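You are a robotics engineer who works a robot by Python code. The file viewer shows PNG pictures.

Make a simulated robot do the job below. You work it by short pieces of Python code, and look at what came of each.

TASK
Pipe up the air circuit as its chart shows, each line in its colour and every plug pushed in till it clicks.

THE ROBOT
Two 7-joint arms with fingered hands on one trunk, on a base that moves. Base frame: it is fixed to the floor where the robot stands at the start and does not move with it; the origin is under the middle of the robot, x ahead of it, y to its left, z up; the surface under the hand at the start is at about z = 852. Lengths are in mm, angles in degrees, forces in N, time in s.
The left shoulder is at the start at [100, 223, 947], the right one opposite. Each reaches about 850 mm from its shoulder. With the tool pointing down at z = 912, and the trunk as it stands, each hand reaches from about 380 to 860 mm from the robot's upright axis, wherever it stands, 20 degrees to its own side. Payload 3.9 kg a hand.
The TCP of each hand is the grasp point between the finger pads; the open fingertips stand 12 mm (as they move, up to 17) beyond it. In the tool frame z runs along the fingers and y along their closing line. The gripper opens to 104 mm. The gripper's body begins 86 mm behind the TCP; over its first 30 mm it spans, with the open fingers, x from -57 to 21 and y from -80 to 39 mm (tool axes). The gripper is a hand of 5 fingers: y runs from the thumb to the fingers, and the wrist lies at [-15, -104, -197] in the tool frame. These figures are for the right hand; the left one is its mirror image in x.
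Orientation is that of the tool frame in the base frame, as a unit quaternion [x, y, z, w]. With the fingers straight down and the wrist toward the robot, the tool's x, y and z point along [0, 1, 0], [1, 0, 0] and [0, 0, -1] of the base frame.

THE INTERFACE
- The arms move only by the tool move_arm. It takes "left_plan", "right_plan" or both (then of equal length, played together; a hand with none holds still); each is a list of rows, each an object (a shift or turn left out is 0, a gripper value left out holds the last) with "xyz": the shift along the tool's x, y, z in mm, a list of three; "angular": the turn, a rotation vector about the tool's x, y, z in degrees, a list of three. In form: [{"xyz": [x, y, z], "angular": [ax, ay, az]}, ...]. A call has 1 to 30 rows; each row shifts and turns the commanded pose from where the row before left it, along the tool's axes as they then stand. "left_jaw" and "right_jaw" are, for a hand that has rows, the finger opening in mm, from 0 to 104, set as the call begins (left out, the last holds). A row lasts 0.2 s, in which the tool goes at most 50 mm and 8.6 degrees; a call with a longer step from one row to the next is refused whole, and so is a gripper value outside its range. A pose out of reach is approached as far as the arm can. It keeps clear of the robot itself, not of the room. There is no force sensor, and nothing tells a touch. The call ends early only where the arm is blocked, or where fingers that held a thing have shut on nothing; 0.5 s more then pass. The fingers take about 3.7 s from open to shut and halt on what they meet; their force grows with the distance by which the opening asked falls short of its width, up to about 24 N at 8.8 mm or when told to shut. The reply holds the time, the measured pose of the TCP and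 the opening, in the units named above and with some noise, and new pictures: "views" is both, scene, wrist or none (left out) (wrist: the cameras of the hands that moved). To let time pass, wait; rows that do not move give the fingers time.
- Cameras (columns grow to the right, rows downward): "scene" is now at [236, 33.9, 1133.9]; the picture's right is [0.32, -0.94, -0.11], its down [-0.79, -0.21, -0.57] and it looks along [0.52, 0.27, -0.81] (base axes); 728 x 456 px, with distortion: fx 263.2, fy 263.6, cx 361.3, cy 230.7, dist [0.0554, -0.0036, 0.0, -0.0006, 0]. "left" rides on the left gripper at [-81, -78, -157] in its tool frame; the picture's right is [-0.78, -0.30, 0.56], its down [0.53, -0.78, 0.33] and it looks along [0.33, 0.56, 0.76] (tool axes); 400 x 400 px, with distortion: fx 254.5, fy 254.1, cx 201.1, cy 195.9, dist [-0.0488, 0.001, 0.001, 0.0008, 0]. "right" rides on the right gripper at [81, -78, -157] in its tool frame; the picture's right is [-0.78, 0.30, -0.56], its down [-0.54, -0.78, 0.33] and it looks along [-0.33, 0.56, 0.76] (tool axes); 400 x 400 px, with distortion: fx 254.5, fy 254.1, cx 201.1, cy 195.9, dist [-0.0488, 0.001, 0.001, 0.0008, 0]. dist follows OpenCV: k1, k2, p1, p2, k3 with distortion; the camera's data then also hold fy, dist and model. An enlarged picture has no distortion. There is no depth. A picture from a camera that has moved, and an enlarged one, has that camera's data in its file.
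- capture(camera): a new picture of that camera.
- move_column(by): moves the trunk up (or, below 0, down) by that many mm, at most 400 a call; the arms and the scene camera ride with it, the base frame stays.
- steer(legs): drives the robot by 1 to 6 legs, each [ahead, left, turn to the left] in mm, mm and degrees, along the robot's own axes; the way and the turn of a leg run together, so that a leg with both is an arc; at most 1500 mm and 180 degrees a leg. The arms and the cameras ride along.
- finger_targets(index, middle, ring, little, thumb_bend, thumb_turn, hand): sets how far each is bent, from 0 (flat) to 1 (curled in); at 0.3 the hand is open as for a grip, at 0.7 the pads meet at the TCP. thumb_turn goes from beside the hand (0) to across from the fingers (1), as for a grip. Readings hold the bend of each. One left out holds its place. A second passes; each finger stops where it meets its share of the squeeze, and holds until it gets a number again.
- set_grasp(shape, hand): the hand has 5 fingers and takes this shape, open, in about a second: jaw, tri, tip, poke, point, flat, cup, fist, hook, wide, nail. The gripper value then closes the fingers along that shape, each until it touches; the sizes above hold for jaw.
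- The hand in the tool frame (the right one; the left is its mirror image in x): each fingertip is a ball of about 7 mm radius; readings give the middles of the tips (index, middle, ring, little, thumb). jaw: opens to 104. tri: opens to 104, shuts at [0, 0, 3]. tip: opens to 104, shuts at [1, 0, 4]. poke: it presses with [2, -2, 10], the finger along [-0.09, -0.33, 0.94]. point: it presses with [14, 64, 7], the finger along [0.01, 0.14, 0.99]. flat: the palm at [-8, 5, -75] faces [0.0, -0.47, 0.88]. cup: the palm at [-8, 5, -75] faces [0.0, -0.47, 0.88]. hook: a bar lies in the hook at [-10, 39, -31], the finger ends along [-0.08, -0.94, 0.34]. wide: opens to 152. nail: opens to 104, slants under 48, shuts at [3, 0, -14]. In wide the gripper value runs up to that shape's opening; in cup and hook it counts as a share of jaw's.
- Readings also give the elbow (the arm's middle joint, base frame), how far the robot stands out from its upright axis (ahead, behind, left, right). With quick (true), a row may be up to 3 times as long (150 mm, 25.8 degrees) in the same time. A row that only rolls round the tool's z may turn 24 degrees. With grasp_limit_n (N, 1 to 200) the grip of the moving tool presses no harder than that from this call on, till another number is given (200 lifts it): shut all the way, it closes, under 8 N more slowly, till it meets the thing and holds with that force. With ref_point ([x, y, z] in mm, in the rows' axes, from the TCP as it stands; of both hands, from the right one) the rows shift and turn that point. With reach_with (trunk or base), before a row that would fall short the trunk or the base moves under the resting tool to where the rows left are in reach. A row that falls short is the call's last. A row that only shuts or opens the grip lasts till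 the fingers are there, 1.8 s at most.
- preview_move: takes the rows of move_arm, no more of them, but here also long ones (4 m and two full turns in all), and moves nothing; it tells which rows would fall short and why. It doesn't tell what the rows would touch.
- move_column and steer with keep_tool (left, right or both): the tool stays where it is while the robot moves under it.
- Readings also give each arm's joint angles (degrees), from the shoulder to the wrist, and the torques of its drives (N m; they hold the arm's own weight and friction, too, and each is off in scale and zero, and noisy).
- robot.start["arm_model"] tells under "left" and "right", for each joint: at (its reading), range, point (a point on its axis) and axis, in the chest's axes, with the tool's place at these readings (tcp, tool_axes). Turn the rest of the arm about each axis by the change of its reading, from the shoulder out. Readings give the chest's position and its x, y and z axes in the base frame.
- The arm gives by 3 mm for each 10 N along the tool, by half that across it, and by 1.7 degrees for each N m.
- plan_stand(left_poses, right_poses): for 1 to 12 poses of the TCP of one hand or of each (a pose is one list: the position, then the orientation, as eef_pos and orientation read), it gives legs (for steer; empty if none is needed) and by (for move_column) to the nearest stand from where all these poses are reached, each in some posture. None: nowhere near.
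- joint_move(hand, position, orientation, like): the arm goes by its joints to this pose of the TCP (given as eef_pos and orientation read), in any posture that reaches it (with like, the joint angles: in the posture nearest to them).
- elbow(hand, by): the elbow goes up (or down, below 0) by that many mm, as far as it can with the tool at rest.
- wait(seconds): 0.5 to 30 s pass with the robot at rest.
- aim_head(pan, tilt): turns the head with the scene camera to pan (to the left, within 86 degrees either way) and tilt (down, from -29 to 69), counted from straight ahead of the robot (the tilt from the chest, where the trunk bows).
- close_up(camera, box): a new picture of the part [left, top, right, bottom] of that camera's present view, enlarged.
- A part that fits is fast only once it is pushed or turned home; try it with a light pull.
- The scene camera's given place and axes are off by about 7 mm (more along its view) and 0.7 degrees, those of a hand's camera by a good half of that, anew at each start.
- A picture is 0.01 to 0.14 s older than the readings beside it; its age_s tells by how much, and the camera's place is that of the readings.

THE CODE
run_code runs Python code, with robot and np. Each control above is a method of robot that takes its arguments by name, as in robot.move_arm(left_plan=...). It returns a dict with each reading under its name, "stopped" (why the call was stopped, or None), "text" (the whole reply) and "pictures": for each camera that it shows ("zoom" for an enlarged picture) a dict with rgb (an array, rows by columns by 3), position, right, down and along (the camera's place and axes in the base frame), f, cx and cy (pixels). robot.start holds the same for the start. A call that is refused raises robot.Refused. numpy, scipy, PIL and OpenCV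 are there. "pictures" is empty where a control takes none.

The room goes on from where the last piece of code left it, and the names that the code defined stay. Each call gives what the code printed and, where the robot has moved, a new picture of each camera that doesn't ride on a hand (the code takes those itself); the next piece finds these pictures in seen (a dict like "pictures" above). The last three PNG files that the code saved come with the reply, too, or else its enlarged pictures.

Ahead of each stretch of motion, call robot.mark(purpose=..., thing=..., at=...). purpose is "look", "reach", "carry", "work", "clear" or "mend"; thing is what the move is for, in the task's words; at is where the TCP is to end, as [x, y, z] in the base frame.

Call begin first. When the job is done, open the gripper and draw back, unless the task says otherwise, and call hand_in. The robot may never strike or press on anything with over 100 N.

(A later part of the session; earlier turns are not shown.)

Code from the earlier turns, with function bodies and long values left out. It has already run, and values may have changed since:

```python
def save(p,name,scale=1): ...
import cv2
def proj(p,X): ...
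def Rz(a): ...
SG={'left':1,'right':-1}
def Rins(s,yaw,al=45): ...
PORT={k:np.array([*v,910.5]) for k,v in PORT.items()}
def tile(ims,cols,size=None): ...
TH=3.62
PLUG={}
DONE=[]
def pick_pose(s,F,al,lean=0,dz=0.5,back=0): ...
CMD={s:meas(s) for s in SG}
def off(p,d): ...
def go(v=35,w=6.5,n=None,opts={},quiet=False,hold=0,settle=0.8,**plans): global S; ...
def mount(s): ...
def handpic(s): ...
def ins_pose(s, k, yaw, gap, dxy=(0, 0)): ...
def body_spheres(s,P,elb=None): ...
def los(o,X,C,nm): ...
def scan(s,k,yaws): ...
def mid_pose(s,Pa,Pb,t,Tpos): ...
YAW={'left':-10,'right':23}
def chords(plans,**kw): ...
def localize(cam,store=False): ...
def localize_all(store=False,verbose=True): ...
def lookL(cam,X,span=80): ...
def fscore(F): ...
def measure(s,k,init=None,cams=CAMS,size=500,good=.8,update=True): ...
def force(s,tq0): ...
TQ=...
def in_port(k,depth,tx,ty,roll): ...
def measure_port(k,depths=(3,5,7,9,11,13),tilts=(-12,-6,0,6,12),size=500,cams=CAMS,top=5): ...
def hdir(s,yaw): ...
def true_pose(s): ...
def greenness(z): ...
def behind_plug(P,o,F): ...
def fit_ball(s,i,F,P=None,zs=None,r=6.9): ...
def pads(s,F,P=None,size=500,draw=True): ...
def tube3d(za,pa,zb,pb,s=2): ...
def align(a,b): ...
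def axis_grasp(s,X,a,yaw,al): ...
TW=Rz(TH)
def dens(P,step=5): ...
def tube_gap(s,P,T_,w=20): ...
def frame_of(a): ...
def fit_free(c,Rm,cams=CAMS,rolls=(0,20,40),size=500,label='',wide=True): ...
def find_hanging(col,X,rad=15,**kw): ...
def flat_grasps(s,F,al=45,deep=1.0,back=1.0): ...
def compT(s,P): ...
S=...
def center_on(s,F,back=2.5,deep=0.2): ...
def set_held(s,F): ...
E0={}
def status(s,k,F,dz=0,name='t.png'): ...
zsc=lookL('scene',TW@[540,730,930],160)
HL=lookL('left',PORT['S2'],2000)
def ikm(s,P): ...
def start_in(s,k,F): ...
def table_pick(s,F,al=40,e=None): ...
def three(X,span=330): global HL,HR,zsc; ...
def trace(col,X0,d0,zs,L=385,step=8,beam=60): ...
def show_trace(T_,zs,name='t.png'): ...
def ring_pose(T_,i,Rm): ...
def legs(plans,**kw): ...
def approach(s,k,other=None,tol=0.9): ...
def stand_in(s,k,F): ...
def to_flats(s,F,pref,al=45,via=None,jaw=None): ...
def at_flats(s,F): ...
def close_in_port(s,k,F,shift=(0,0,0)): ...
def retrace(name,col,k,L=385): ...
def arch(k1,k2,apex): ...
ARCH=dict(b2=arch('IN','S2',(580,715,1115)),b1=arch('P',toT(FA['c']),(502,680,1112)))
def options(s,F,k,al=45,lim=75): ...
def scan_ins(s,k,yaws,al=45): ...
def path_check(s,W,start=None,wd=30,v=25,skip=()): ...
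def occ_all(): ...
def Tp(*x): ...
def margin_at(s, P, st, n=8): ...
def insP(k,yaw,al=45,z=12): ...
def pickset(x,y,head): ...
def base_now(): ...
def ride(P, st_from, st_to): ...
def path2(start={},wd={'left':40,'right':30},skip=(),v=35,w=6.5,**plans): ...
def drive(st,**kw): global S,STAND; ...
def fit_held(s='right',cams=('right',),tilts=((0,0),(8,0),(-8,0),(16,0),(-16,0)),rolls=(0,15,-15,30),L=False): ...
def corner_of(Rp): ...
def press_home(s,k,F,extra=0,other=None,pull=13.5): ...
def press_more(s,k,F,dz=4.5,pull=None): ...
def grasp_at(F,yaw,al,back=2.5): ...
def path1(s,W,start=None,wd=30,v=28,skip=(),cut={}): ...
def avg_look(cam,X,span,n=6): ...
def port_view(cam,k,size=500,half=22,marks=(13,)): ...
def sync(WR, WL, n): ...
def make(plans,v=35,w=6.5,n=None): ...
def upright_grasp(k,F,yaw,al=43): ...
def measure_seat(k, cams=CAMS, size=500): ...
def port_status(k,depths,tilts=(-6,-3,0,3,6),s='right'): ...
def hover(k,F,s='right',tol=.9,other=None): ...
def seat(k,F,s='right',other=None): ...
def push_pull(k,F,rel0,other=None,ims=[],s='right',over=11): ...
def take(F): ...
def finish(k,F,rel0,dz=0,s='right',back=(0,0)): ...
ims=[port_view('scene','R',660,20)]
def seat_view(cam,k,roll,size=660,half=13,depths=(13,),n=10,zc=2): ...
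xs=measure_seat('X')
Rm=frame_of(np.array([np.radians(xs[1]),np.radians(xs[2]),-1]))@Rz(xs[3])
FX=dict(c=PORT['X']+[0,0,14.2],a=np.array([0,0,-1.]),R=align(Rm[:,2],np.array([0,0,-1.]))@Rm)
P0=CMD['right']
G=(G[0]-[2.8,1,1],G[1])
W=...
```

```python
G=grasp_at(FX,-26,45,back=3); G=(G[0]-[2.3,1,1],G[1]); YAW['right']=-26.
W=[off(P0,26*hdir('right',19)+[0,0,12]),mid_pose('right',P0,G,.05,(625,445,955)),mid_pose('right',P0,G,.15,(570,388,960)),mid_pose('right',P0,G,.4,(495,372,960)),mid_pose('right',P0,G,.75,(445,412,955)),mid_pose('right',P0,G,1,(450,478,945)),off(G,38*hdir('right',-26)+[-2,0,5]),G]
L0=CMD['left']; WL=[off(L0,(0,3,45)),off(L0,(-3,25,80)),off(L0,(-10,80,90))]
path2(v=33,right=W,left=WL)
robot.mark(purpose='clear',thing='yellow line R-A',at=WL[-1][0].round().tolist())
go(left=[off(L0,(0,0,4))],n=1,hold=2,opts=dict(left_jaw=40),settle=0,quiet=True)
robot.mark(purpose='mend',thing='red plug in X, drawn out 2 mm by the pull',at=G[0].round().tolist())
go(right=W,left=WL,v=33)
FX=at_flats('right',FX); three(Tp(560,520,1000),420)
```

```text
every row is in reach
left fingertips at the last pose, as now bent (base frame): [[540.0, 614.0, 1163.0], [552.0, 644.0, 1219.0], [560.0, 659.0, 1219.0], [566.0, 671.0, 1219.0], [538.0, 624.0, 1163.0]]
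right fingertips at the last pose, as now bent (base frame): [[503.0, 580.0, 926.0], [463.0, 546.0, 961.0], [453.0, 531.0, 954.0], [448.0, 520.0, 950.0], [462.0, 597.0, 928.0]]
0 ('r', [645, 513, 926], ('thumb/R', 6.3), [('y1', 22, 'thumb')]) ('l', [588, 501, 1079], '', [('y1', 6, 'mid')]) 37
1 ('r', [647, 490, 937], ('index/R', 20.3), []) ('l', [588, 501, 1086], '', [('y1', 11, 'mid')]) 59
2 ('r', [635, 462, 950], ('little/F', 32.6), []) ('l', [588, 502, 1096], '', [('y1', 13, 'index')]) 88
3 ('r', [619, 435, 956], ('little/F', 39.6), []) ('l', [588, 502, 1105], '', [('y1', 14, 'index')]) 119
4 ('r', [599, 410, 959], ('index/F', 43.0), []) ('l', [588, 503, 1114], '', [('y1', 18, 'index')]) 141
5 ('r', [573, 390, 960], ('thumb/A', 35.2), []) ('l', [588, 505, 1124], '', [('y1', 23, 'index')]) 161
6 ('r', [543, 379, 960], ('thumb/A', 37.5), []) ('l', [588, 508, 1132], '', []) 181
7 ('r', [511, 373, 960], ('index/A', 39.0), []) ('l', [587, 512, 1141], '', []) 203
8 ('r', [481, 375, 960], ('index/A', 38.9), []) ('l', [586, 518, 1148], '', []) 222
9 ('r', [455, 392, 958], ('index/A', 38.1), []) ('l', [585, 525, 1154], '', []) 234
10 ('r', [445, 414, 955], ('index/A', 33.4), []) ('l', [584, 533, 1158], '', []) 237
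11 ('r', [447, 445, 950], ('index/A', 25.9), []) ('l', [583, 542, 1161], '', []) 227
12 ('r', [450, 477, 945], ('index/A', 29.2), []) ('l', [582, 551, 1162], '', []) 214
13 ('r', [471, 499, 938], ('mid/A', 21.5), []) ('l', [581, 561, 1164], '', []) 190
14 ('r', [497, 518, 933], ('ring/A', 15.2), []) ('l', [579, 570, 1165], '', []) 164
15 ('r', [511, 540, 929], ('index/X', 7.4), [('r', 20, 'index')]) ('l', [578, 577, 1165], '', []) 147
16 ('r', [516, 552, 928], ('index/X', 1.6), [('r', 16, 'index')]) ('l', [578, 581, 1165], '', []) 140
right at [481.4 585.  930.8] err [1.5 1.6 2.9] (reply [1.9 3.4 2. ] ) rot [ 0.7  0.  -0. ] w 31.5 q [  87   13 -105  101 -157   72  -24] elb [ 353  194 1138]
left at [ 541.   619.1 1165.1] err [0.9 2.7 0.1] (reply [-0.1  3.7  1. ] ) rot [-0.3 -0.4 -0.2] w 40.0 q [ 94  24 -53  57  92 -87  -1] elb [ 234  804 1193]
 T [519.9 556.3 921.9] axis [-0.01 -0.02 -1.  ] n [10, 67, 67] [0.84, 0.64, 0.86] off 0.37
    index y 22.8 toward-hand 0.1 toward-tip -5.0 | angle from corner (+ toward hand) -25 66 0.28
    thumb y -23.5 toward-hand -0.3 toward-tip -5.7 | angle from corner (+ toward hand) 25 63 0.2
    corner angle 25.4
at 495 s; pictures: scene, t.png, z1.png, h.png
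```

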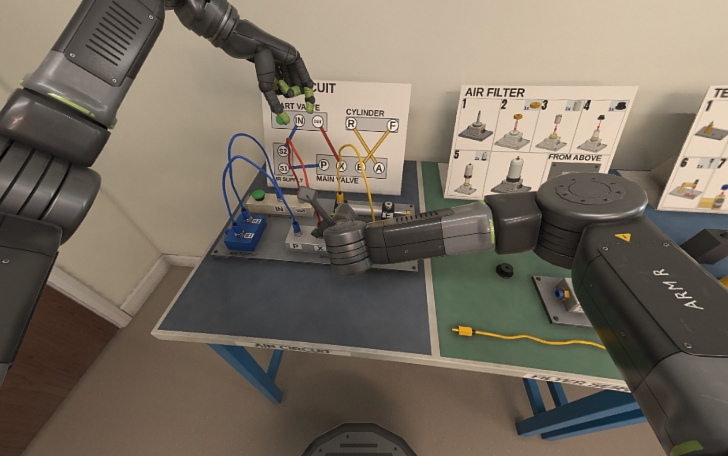

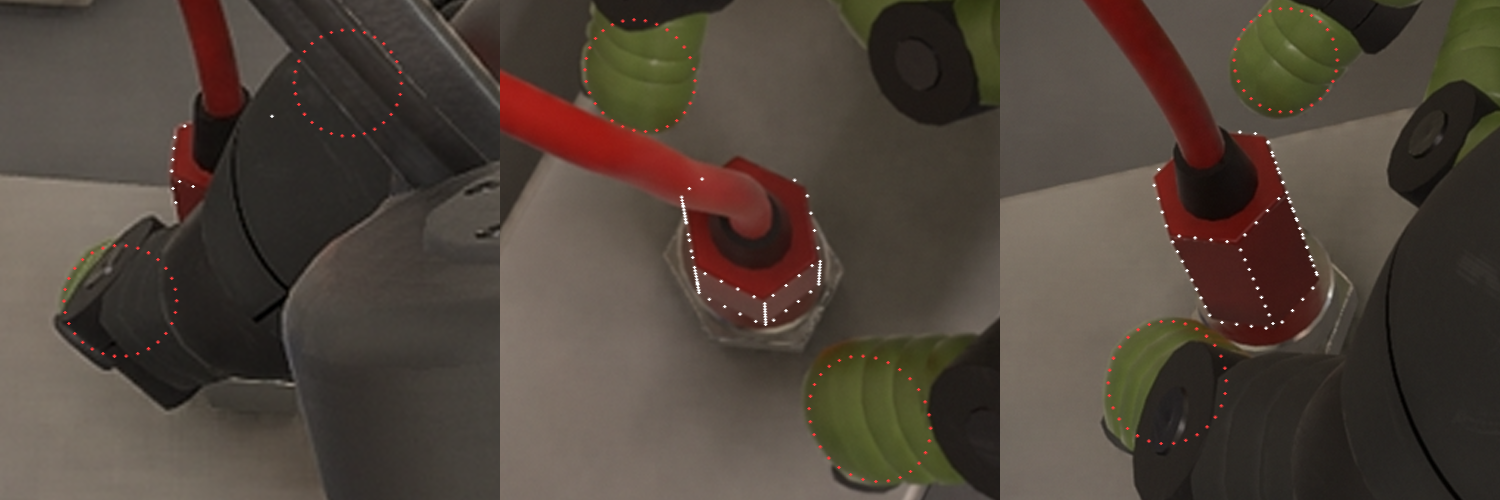

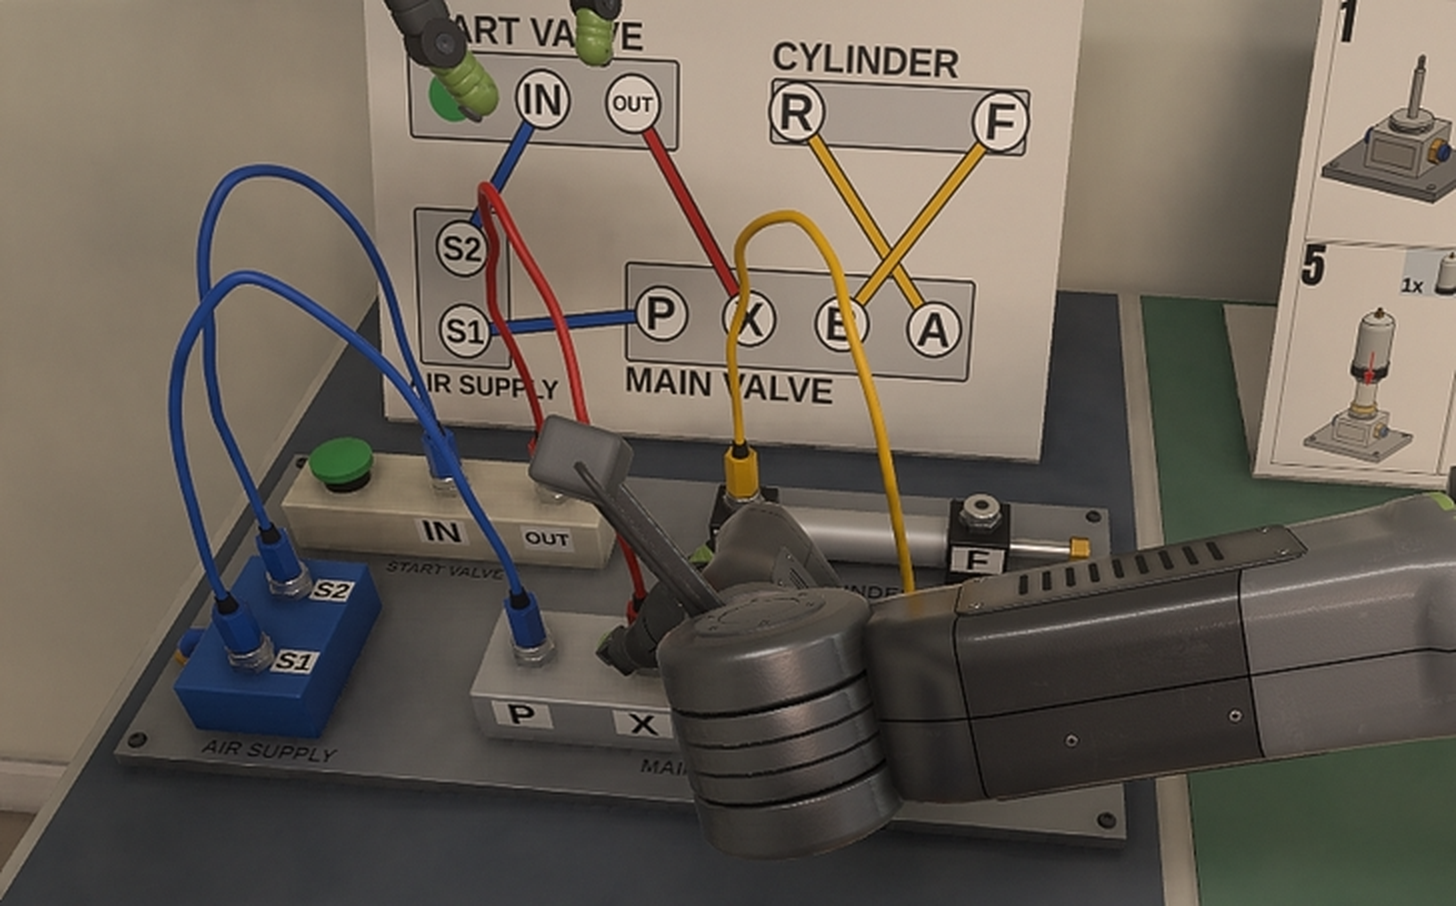

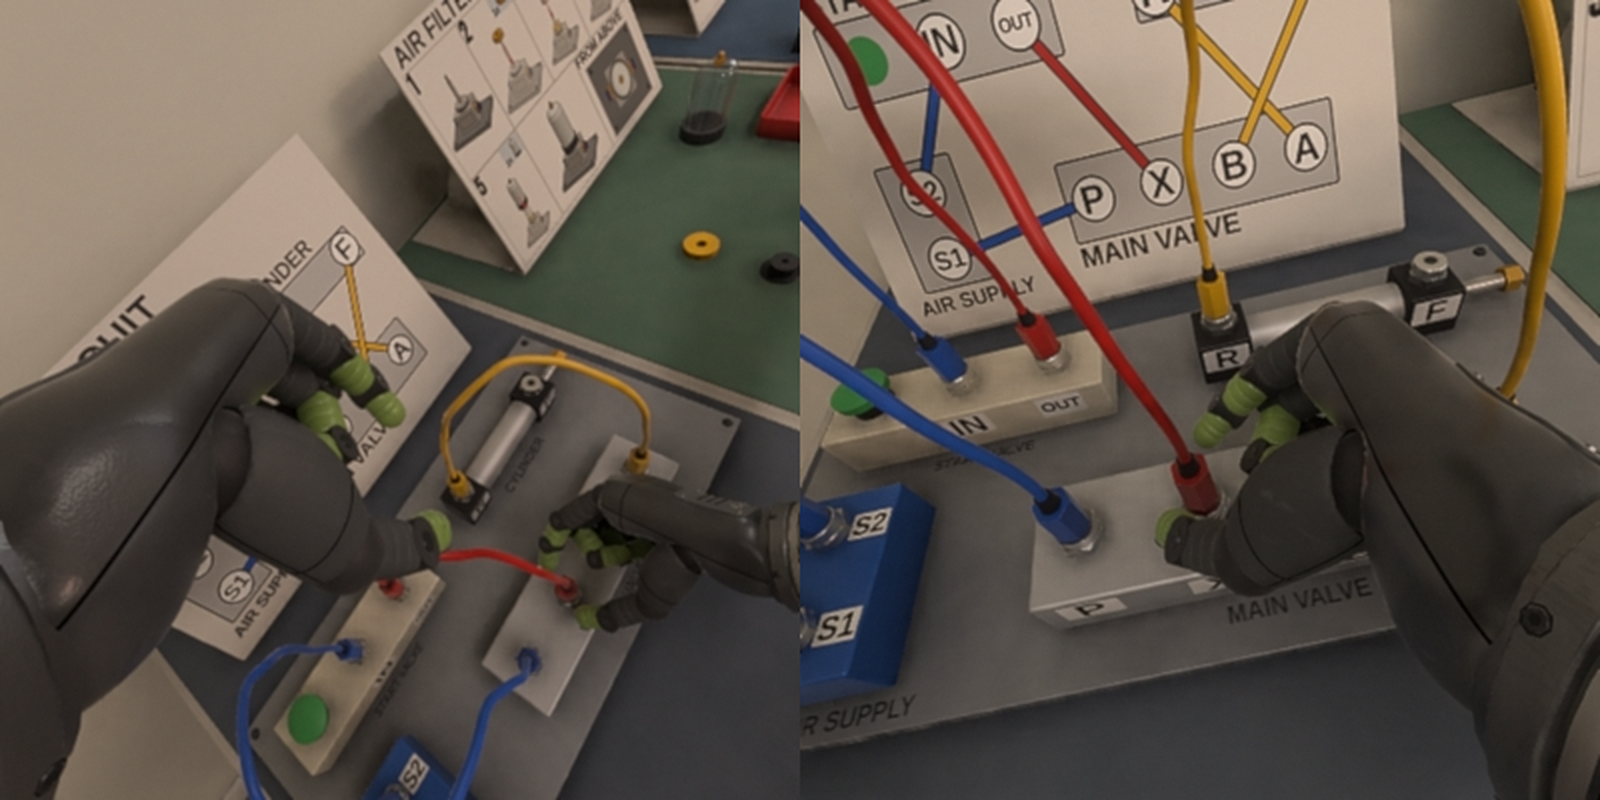

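```python
TQ['right']=np.array(S['right_joint torques']); E0['right']=true_pose('right')[0]-CMD['right'][0]
go(right=[off(CMD['right'],(0,0,-2.5))],n=1,hold=2,opts=dict(right_jaw=0,grasp_limit_n=20),settle=0.3,quiet=True)
localize_all(); F0=status('right','X',FX,0); ims=F0['ims']; set_held('right',F0); C0=CMD['right']
m=np.mean([(b-F0['c'])@F0['hh'] for b in F0['balls']])
if abs(m)<2:
    go(right=[off(CMD['right'],(0,0,17))],n=5,settle=0.5)
    localize_all(); FR=measure('right','X',good=.85); pads('right',FR); save(tile(ims+FR['ims'],3),'t.png')
```

```text
scene {'F': 0.0}
  left {'F': 0.01}
  right {'F': 0.03}
right X tip-port [  1.29   0.49 -11.81] tilt [ 0.5 -0.7] | held [1.7 2.4 6.9] al 44.5 skew 0.8 roll -25.9 | n [9, 51, 35] [0.89, 0.72, 0.95] off 0.24
    index y 12.5 toward-hand -0.9 toward-tip -3.3 | angle from corner (+ toward hand) -30 0 0
    thumb y -15.3 toward-hand 0.0 toward-tip -3.3 | angle from corner (+ toward hand) 26 54 0.19
    force [-0.3 -1.1  0.4] give [ 1.  -0.2 -0.5] w 10.7
right at [482.5 584.1 945.7] err [2.6 0.7 3.3] (reply [3.6 1.6 1.7] ) rot [ 0.6 -0.1 -0. ] w 9.6 q [  88   14 -104  102 -155   72  -26] elb [ 353  190 1146]
  scene {'F': 0.0}
  left {'F': 0.01}
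  right {'F': 0.01}
right X tip-port [ 0.65 -1.    5.57] tilt [-1.7 -0.9] | held [1.2 3.3 5.8] al 43.5 skew -1.2 roll -26.7 | n [9, 37, 36] [0.91, 0.74, 0.92] off 0.24
    index y 9.9 toward-hand -1.2 toward-tip -4.5 | angle from corner (+ toward hand) -34 0 0
    thumb y -13.0 toward-hand -0.0 toward-tip -3.5 | angle from corner (+ toward hand) 27 39 0.15
at 497 s; pictures: scene, t.png
```

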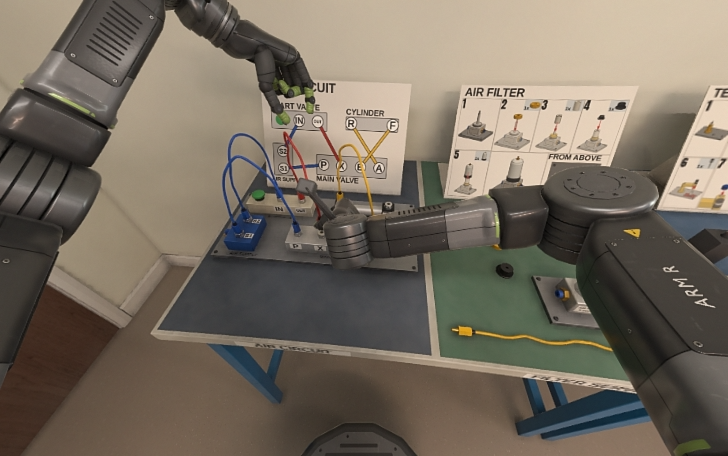

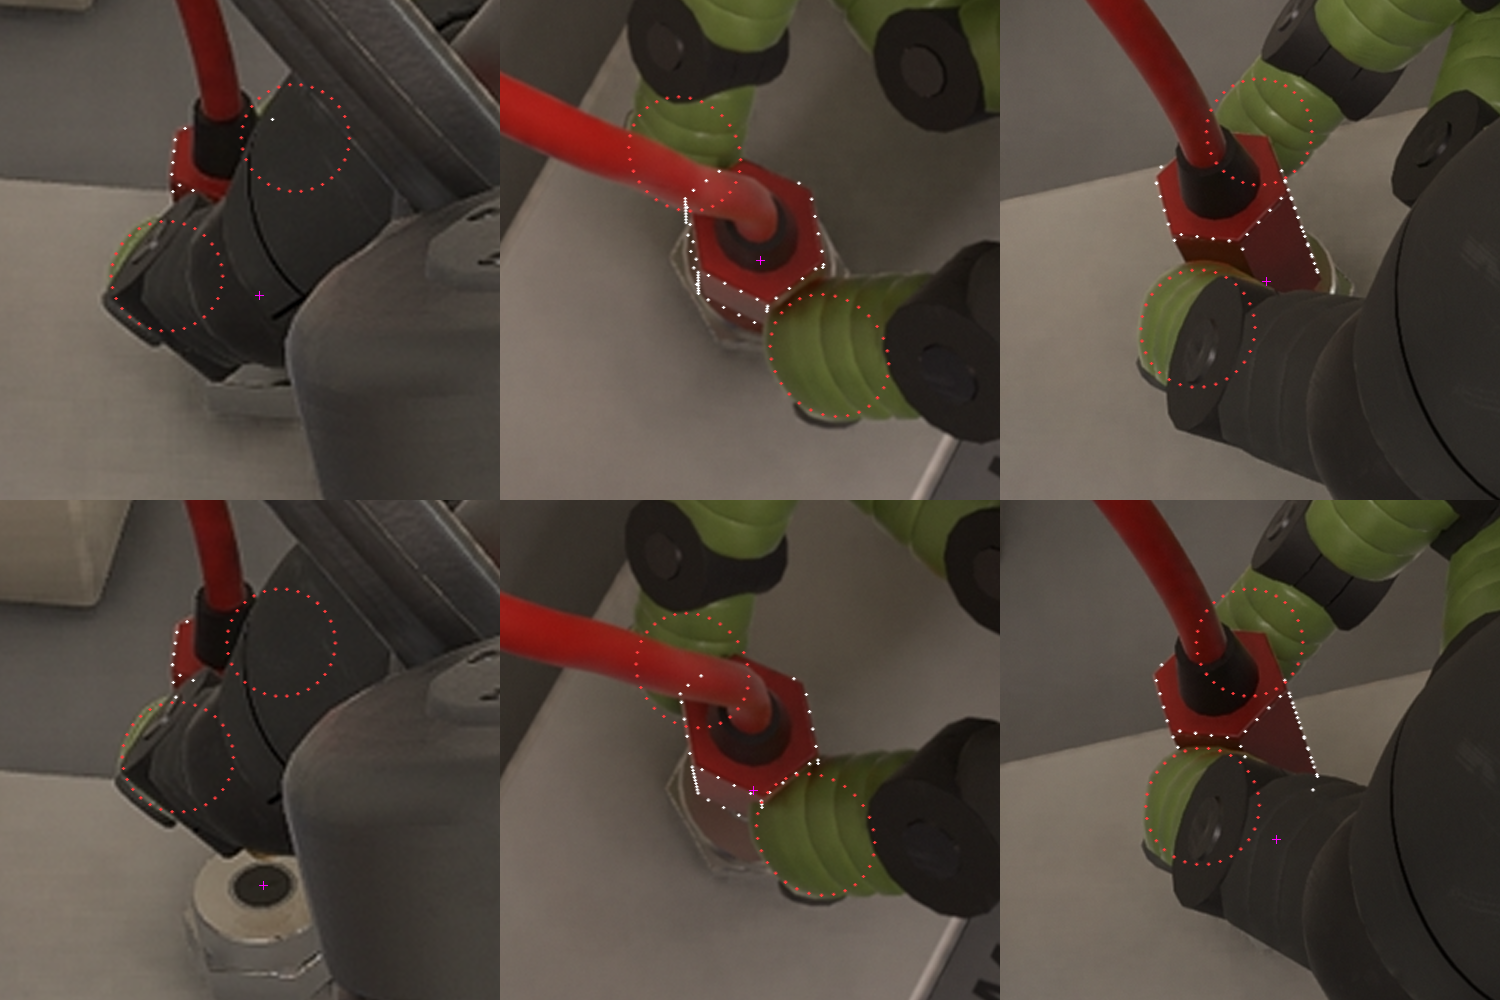

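```python
DONE.remove('X')
robot.mark(purpose='work',thing='red plug into X',at=(CMD['right'][0]-[0,0,19]).round().tolist())
go(right=[(CMD['right'][0]+[-.2,.7,-3.5],CMD['right'][1])],n=2,settle=0.4,quiet=True)
localize_all(); FR=measure('right','X',good=.85)
def tip_view(k,F,cam='scene',size=500,half=12):
    z=avg_look(cam,PORT[k]+[0,0,3],50,4); ppm=z['f']/((PORT[k]-z['position'])@z['along']); cc=proj(z,PORT[k]+[0,0,3])[0]; sc_=size/(2*half*ppm)
    M=np.array([[sc_,0,size/2-sc_*cc[0]],[0,sc_,size/2-sc_*cc[1]]]); im=np.clip((cv2.warpAffine(z['rgb'],M,(size,size),flags=cv2.INTER_CUBIC).astype(float)-10)*1.75,0,255).astype(np.uint8); t=np.linspace(0,2*np.pi,25)
    for X,r,c in ((PORT[k],3.4,(255,0,255)),(F['tip'],2.4,(0,255,255))):
        for q in proj(z,X+np.c_[r*np.cos(t),r*np.sin(t),0*t]): cv2.circle(im,tuple(np.round(((q-cc)*sc_+size/2)*8).astype(int).tolist()),10,c,-1,cv2.LINE_AA,3)
    return im
save(tile(FR['ims']+[tip_view('X',FR)],4),'t.png')
```

```text
scene {'F': 0.0}
  left {'F': 0.01}
  right {'F': 0.01}
right X tip-port [1.87 0.63 1.41] tilt [ 0.1 -0.6] | held [1.4 3.6 6.9] al 44.5 skew 0.3 roll -28.5 | n [10, 48, 36] [0.84, 0.79, 0.9] off 0.28
at 498 s; pictures: scene, t.png
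```

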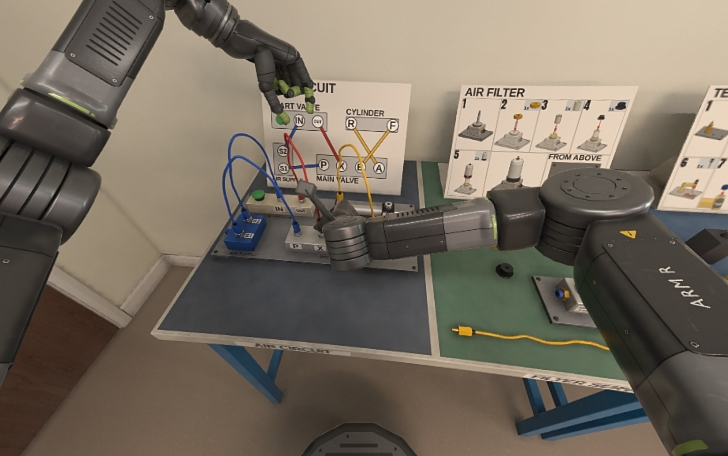

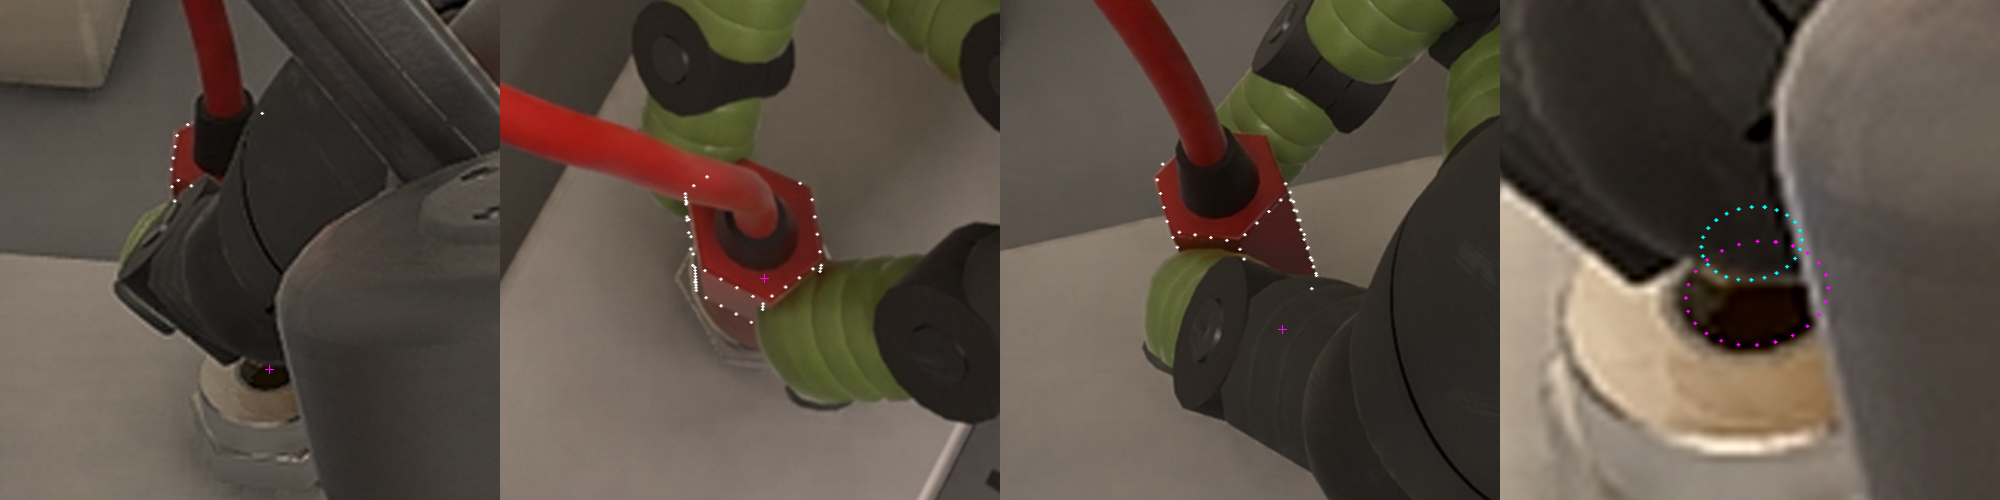

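```python
FR['d']=np.array([1.4,.4,2.0]); TQ['right']=np.array(S['right_joint torques']); E0['right']=true_pose('right')[0]-CMD['right'][0]; p,Rm=CMD['right']; d=FR['d']; rel0=(FR['c']-p)[2]
go(right=[(p-np.r_[.7*d[:2],1],Rm),(p-np.r_[.7*d[:2],d[2]+6],Rm)],n=5,settle=0.2,quiet=True)
FR=port_status('X',(-1,1,3,4,5,6),tilts=(-4,0,4)); print(rel0); save(tile(FR['ims'],3),'t.png')
```

```text
X tip-port [-0.08 -0.24 -4.75] tilt [-0.8  0.1] corner heading(T) 6.3 n [11, 43, 30] [0.8, 0.77, 0.91]
    index y 10.4 toward-hand -1.3 toward-tip -3.4 | angle from corner (+ toward hand) -35 0 0
    thumb y -13.3 toward-hand 0.1 toward-tip -3.5 | angle from corner (+ toward hand) 28 41 0.16
    force [-0.2  0.7 -2.8] give [-0.3 -1.1  1.5] plug z - cmd z -2.1 centre [ 0.26 -0.28]
-3.900905408016797
at 499 s; pictures: scene, t.png
```

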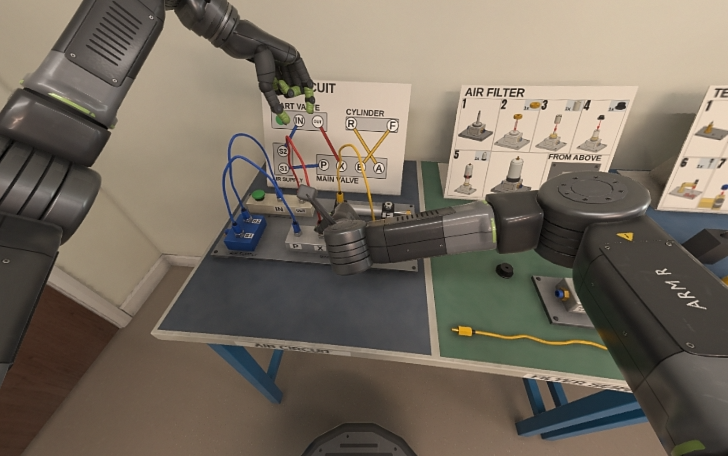

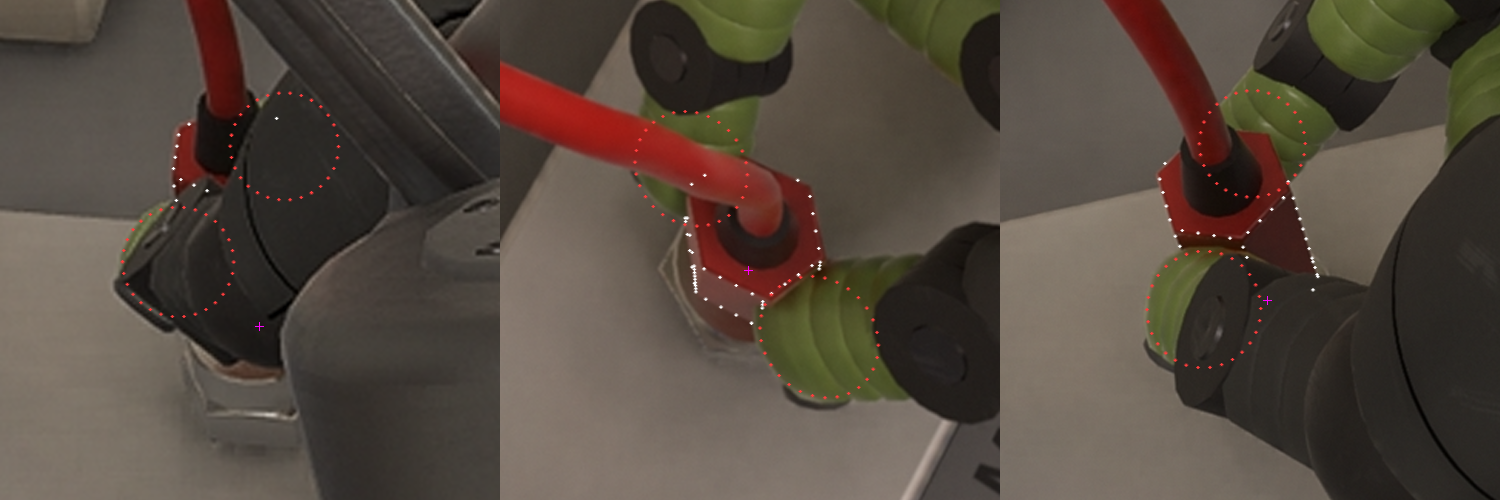

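```python
FR=push_pull('X',FR,-3.2,over=12); print(FR['ok'])
```

```text
X tip-port [ -0.5    0.74 -14.14] tilt [-1.2  0.6] corner heading(T) 5.2 n [18, 50, 36] [0.72, 0.79, 0.84]
    index y 10.3 toward-hand 0.2 toward-tip -1.4 | angle from corner (+ toward hand) -28 0 0
    thumb y -12.7 toward-hand -1.0 toward-tip -1.5 | angle from corner (+ toward hand) 24 49 0.19
    force [  0.4   2.5 -14.6] give [-0.  -1.4 10. ] plug z - cmd z 8.4 centre [0.04 0.48]
X depth 13.70 tilt 0.0 -1.0 score 0.72 [np.float64(13.9), np.float64(13.7), np.float64(13.7)] 3
X tip-port [  1.58   0.46 -13.74] tilt [ 2.3 -0. ] corner heading(T) 6.2 n [10, 44, 35] [0.82, 0.76, 0.78]
    index y 9.3 toward-hand -0.4 toward-tip -3.5 | angle from corner (+ toward hand) -30 0 0
    thumb y -13.4 toward-hand 0.0 toward-tip -3.5 | angle from corner (+ toward hand) 28 47 0.21
    force [-1.6 -0.7  3.1] give [-0.9 -0.4 -1. ] plug z - cmd z -5.6 centre [0.56 0.47]
X depth 14.25 tilt 0.0 0.0 score 0.68 [np.float64(14.2), np.float64(14.4), np.float64(14.4)] 3
True
at 502 s; pictures: scene, t.png
```

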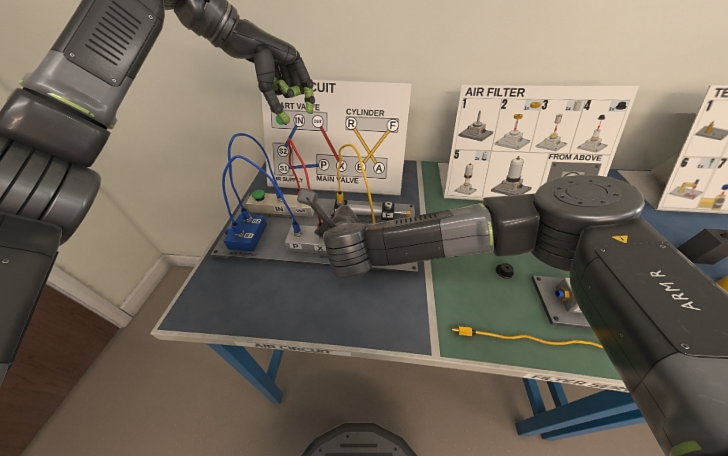

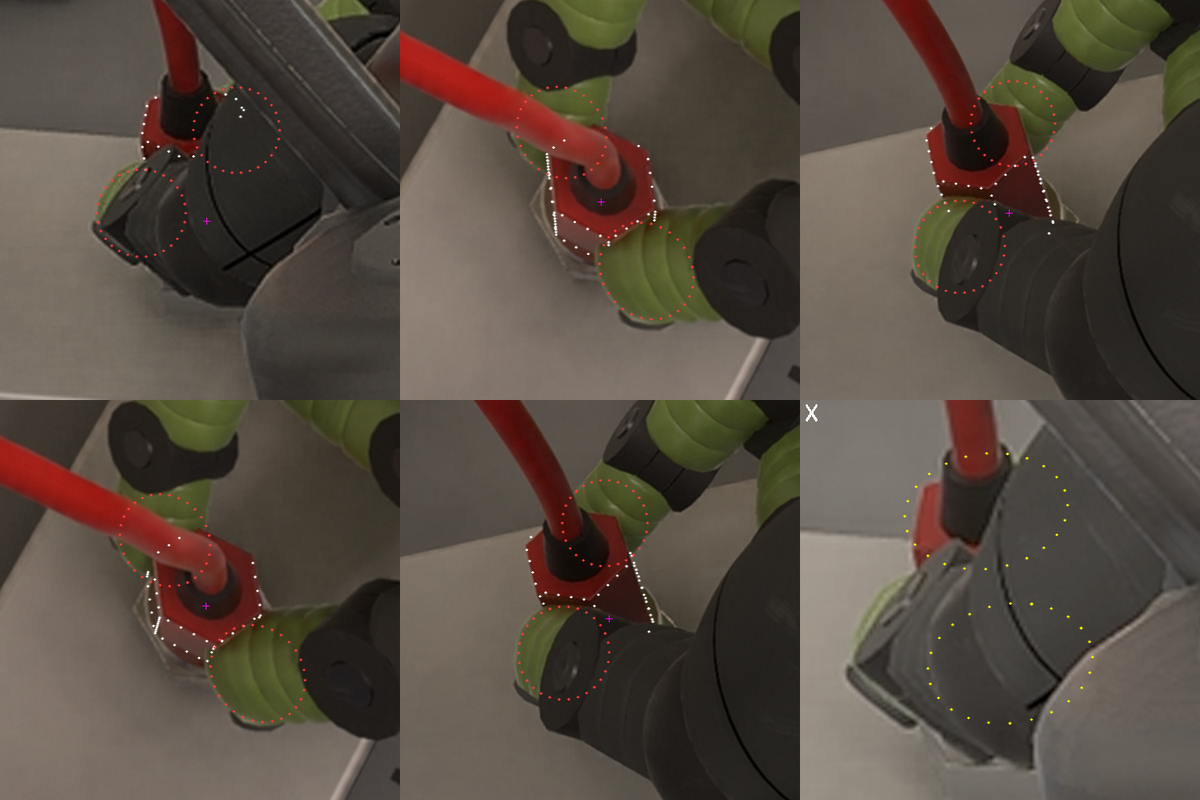

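```python
DONE.append('X')
T1,c_=trace('y',PORT['A']+[0,0,32],np.array([0,0,1.]),[zsc,HL],beam=300); T2,c2=trace('y',PORT['R']+[0,0,32],np.array([0,0,1.]),[zsc,HL],beam=300); print(c_,c2); print((T2[::4]@TW).round())
Fp=PLUG['y2R']; ST=base_now(); STP=np.array([-75,95,1.5])
HOV=ride(off(pick_pose('right',Fp,40),(-35,25,85)),STP,ST)
LRDY=ride((Tp(310,180,1120),Rins('left',TH+4,60)),STP,ST)
P0=off(CMD['right'],(0,0,-2)); L0=CMD['left']
WR=[off(P0,34*hdir('right',-26)+[-2,0,8]),mid_pose('right',P0,HOV,.0,(450,480,948)),mid_pose('right',P0,HOV,.2,(410,400,960)),HOV]
WL=[mid_pose('left',L0,LRDY,.5,(480,555,1168)),LRDY]
path2(start=dict(right=P0),right=WR,left=WL)
```

```text
1.6124232487620085 2.5312206495531413
[[ 640.  529.  941.]
 [ 640.  529.  973.]
 [ 636.  529. 1004.]
 [ 634.  520. 1035.]
 [ 622.  519. 1065.]
 [ 607.  505. 1089.]
 [ 590.  481. 1095.]
 [ 563.  467. 1086.]
 [ 541.  456. 1067.]
 [ 528.  446. 1039.]
 [ 523.  440. 1008.]
 [ 526.  435.  977.]
 [ 534.  432.  946.]]
every row is in reach
left fingertips at the last pose, as now bent (base frame): [[363.0, 555.0, 1117.0], [325.0, 581.0, 1156.0], [319.0, 599.0, 1156.0], [315.0, 611.0, 1155.0], [309.0, 544.0, 1117.0]]
right fingertips at the last pose, as now bent (base frame): [[383.0, 210.0, 942.0], [366.0, 241.0, 997.0], [365.0, 233.0, 1012.0], [364.0, 227.0, 1024.0], [360.0, 207.0, 943.0]]
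0 ('r', [509, 541, 926], ('index/X', 6.3), [('r', 20, 'index')]) ('l', [574, 580, 1165], '', []) 146
1 ('r', [495, 519, 932], ('index/B', 16.6), []) ('l', [565, 577, 1166], '', []) 155
2 ('r', [470, 498, 941], ('mid/A', 22.8), []) ('l', [553, 574, 1167], '', []) 172
3 ('r', [447, 476, 949], ('index/A', 31.9), []) ('l', [542, 571, 1167], '', []) 188
4 ('r', [430, 448, 955], ('index/A', 45.2), []) ('l', [530, 568, 1168], '', []) 193
5 ('r', [416, 419, 959], ('index/A', 61.8), []) ('l', [518, 565, 1168], '', []) 197
6 ('r', [409, 394, 960], ('index/A', 76.6), []) ('l', [507, 562, 1168], '', []) 194
7 ('r', [405, 370, 960], ('index/main', 90.6), []) ('l', [495, 559, 1168], '', []) 188
8 ('r', [401, 348, 960], ('index/board', 94.7), []) ('l', [483, 556, 1168], '', []) 183
9 ('r', [398, 325, 960], ('index/board', 95.6), []) ('l', [470, 552, 1167], '', []) 179
10 ('r', [395, 304, 959], ('thumb/table', 95.3), []) ('l', [458, 549, 1165], '', []) 175
11 ('r', [392, 284, 959], ('thumb/table', 94.8), []) ('l', [445, 546, 1161], '', []) 172
12 ('r', [390, 264, 958], ('thumb/table', 94.2), []) ('l', [432, 543, 1156], '', []) 170
13 ('r', [388, 246, 957], ('thumb/table', 93.4), []) ('l', [419, 540, 1150], '', []) 169
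14 ('r', [386, 229, 955], ('little/filter', 89.2), []) ('l', [407, 537, 1143], '', []) 169
15 ('r', [385, 213, 954], ('little/filter', 81.3), []) ('l', [395, 534, 1136], '', []) 171
16 ('r', [384, 199, 951], ('little/filter', 74.5), []) ('l', [384, 531, 1129], '', []) 174
17 ('r', [383, 189, 949], ('little/filter', 69.7), []) ('l', [374, 528, 1123], '', []) 177
18 ('r', [382, 185, 948], ('index/filter', 67.0), []) ('l', [370, 527, 1120], '', []) 179
at 502 s; pictures: scene
```

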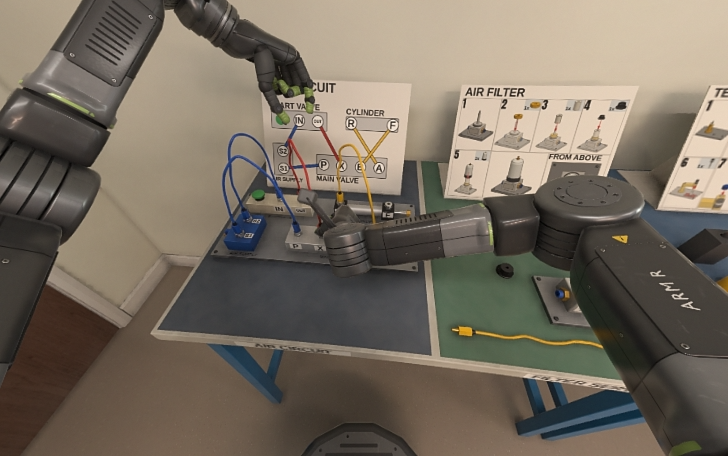

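```python
ARCH['y1']=dens(np.vstack([T2[:41:4],PORT['A']+[0,2,65],PORT['A']+[0,0,32]]))
robot.mark(purpose='clear',thing='plug in X',at=WR[0][0].round().tolist())
go(right=[P0],n=1,hold=2,opts=dict(right_jaw=30),settle=0,quiet=True)
robot.mark(purpose='reach',thing='second yellow line, right plug',at=(Fp['c']+[0,0,42]).round().tolist())
go(right=WR,left=WL,settle=0.5)
localize_all(); SEAT={}
for k in DONE: SEAT[k]=measure_seat(k,['scene','left'])
save(tile([port_view('scene',k,480) for k in DONE],4),'t.png')
save(np.hstack([robot.capture(camera=c)['pictures'][c]['rgb'] for c in SG]),'h.png',2)
```

```text
right at [371.5 211.3 946.6] err [ 1.5  2.7 -1.1] (reply [ 2.   3.3 -2.2] ) rot [0.4 0.1 0.1] w 32.4 q [ 116   35 -132  138 -128  100  -87] elb [ 309   62 1274]
left at [ 335.1  550.5 1120.5] err [-0.6  1.1  0.5] (reply [-1.1  1.8  0.4] ) rot [-0.2 -0.4 -0.2] w 40.0 q [ 84  48 -54 135  70 -86  94] elb [ 140  904 1150]
  scene {'B': 0.03, 'F': 0.03}
  left {'B': 0.09, 'F': 0.07}
  right {}
IN depth 13.15 tilt 0.0 -2.0 score 0.13 [np.float64(13.2), np.float64(13.2), np.float64(9.2)] 2
S2 depth 15.00 tilt 0.0 0.0 score 0.80 [np.float64(15.0), np.float64(15.0), np.float64(14.9)] 2
P depth 15.00 tilt 0.0 0.0 score 0.28 [np.float64(15.0), np.float64(15.2), np.float64(15.0)] 2
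S1 depth 13.30 tilt 0.5 0.0 score 0.65 [np.float64(13.3), np.float64(13.4), np.float64(14.0)] 2
OUT depth 14.60 tilt 4.0 1.0 score 0.55 [np.float64(15.0), np.float64(14.6), np.float64(14.4)] 2
A depth 14.40 tilt -0.5 0.5 score 0.83 [np.float64(13.8), np.float64(14.4), np.float64(14.4)] 2
R depth 12.15 tilt 0.0 0.0 score 0.86 [np.float64(12.2), np.float64(12.1), np.float64(14.0)] 2
X depth 15.15 tilt -2.0 -1.5 score 0.78 [np.float64(15.2), np.float64(14.9), np.float64(13.0)] 2
at 507 s; pictures: scene, t.png, h.png
```

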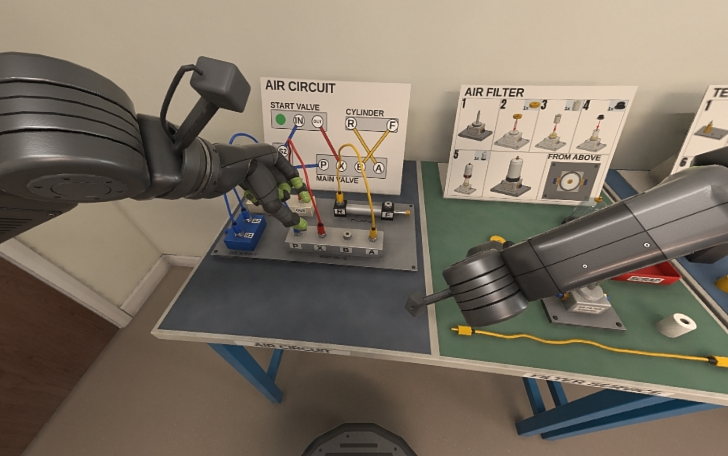

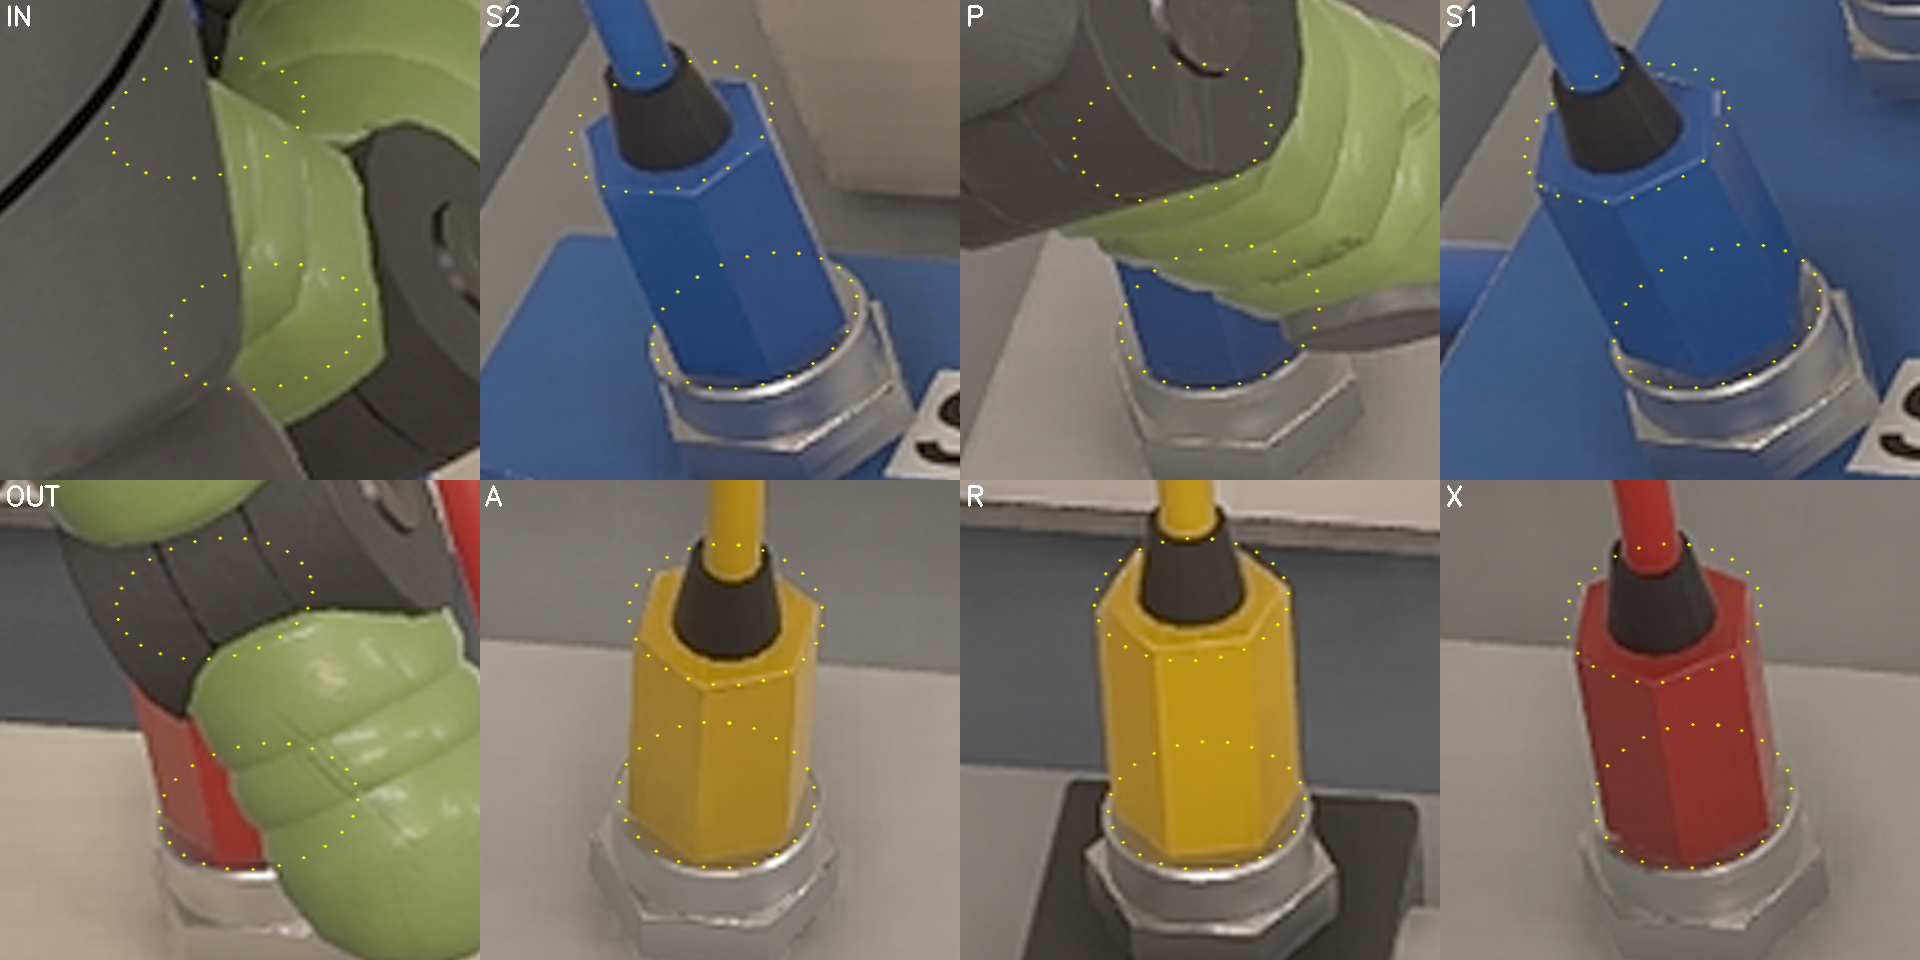

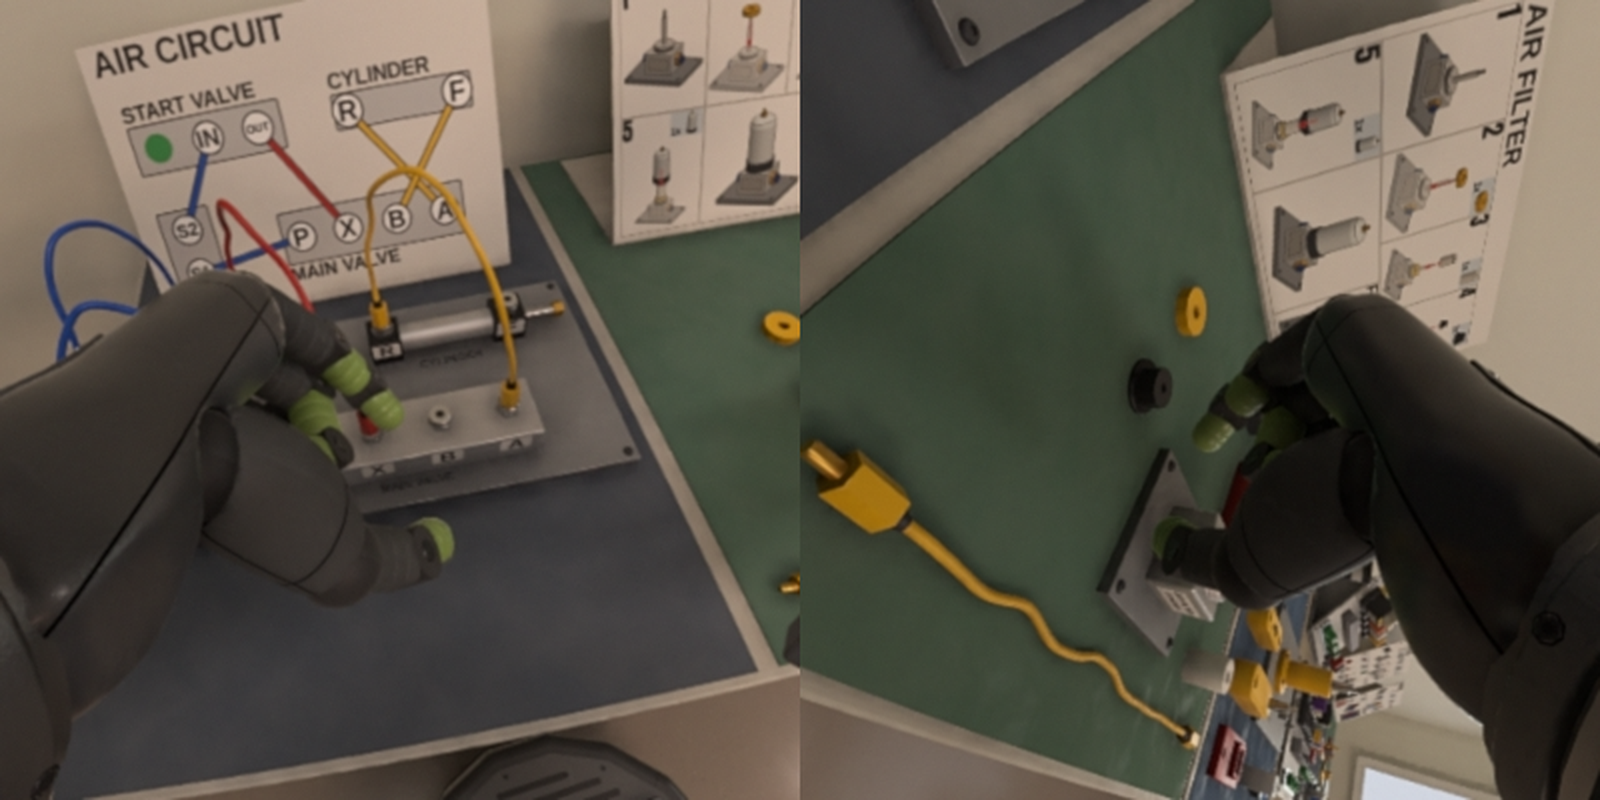

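```python
save(tile([seat_view('scene','R',44),seat_view('scene','A',50),seat_view('scene','X',5),seat_view('left','R',44),seat_view('left','A',50),port_view('left','R',660,22)],3),'t.png')
for k in ('R','A'):
    for i in range(2): measure_port(k,depths=(11,12,13,14),tilts=(-3,0,3),cams=['scene','left'],top=4)
```

```text
R tip-port [  0.58   0.02 -12.46] tilt [1.  0.1] corner heading(T) 45.2 n [68, 68] [0.87, 0.92]
R tip-port [  0.81   0.08 -12.77] tilt [0.9 0.1] corner heading(T) 45.1 n [68, 68] [0.87, 0.92]
A tip-port [ -0.77   0.24 -14.95] tilt [-1.8  0.8] corner heading(T) 50.1 n [67, 68] [0.87, 0.88]
A tip-port [ -1.07   0.26 -14.51] tilt [-1.7  0.8] corner heading(T) 50.4 n [67, 68] [0.87, 0.87]
at 507 s; pictures: t.png
```

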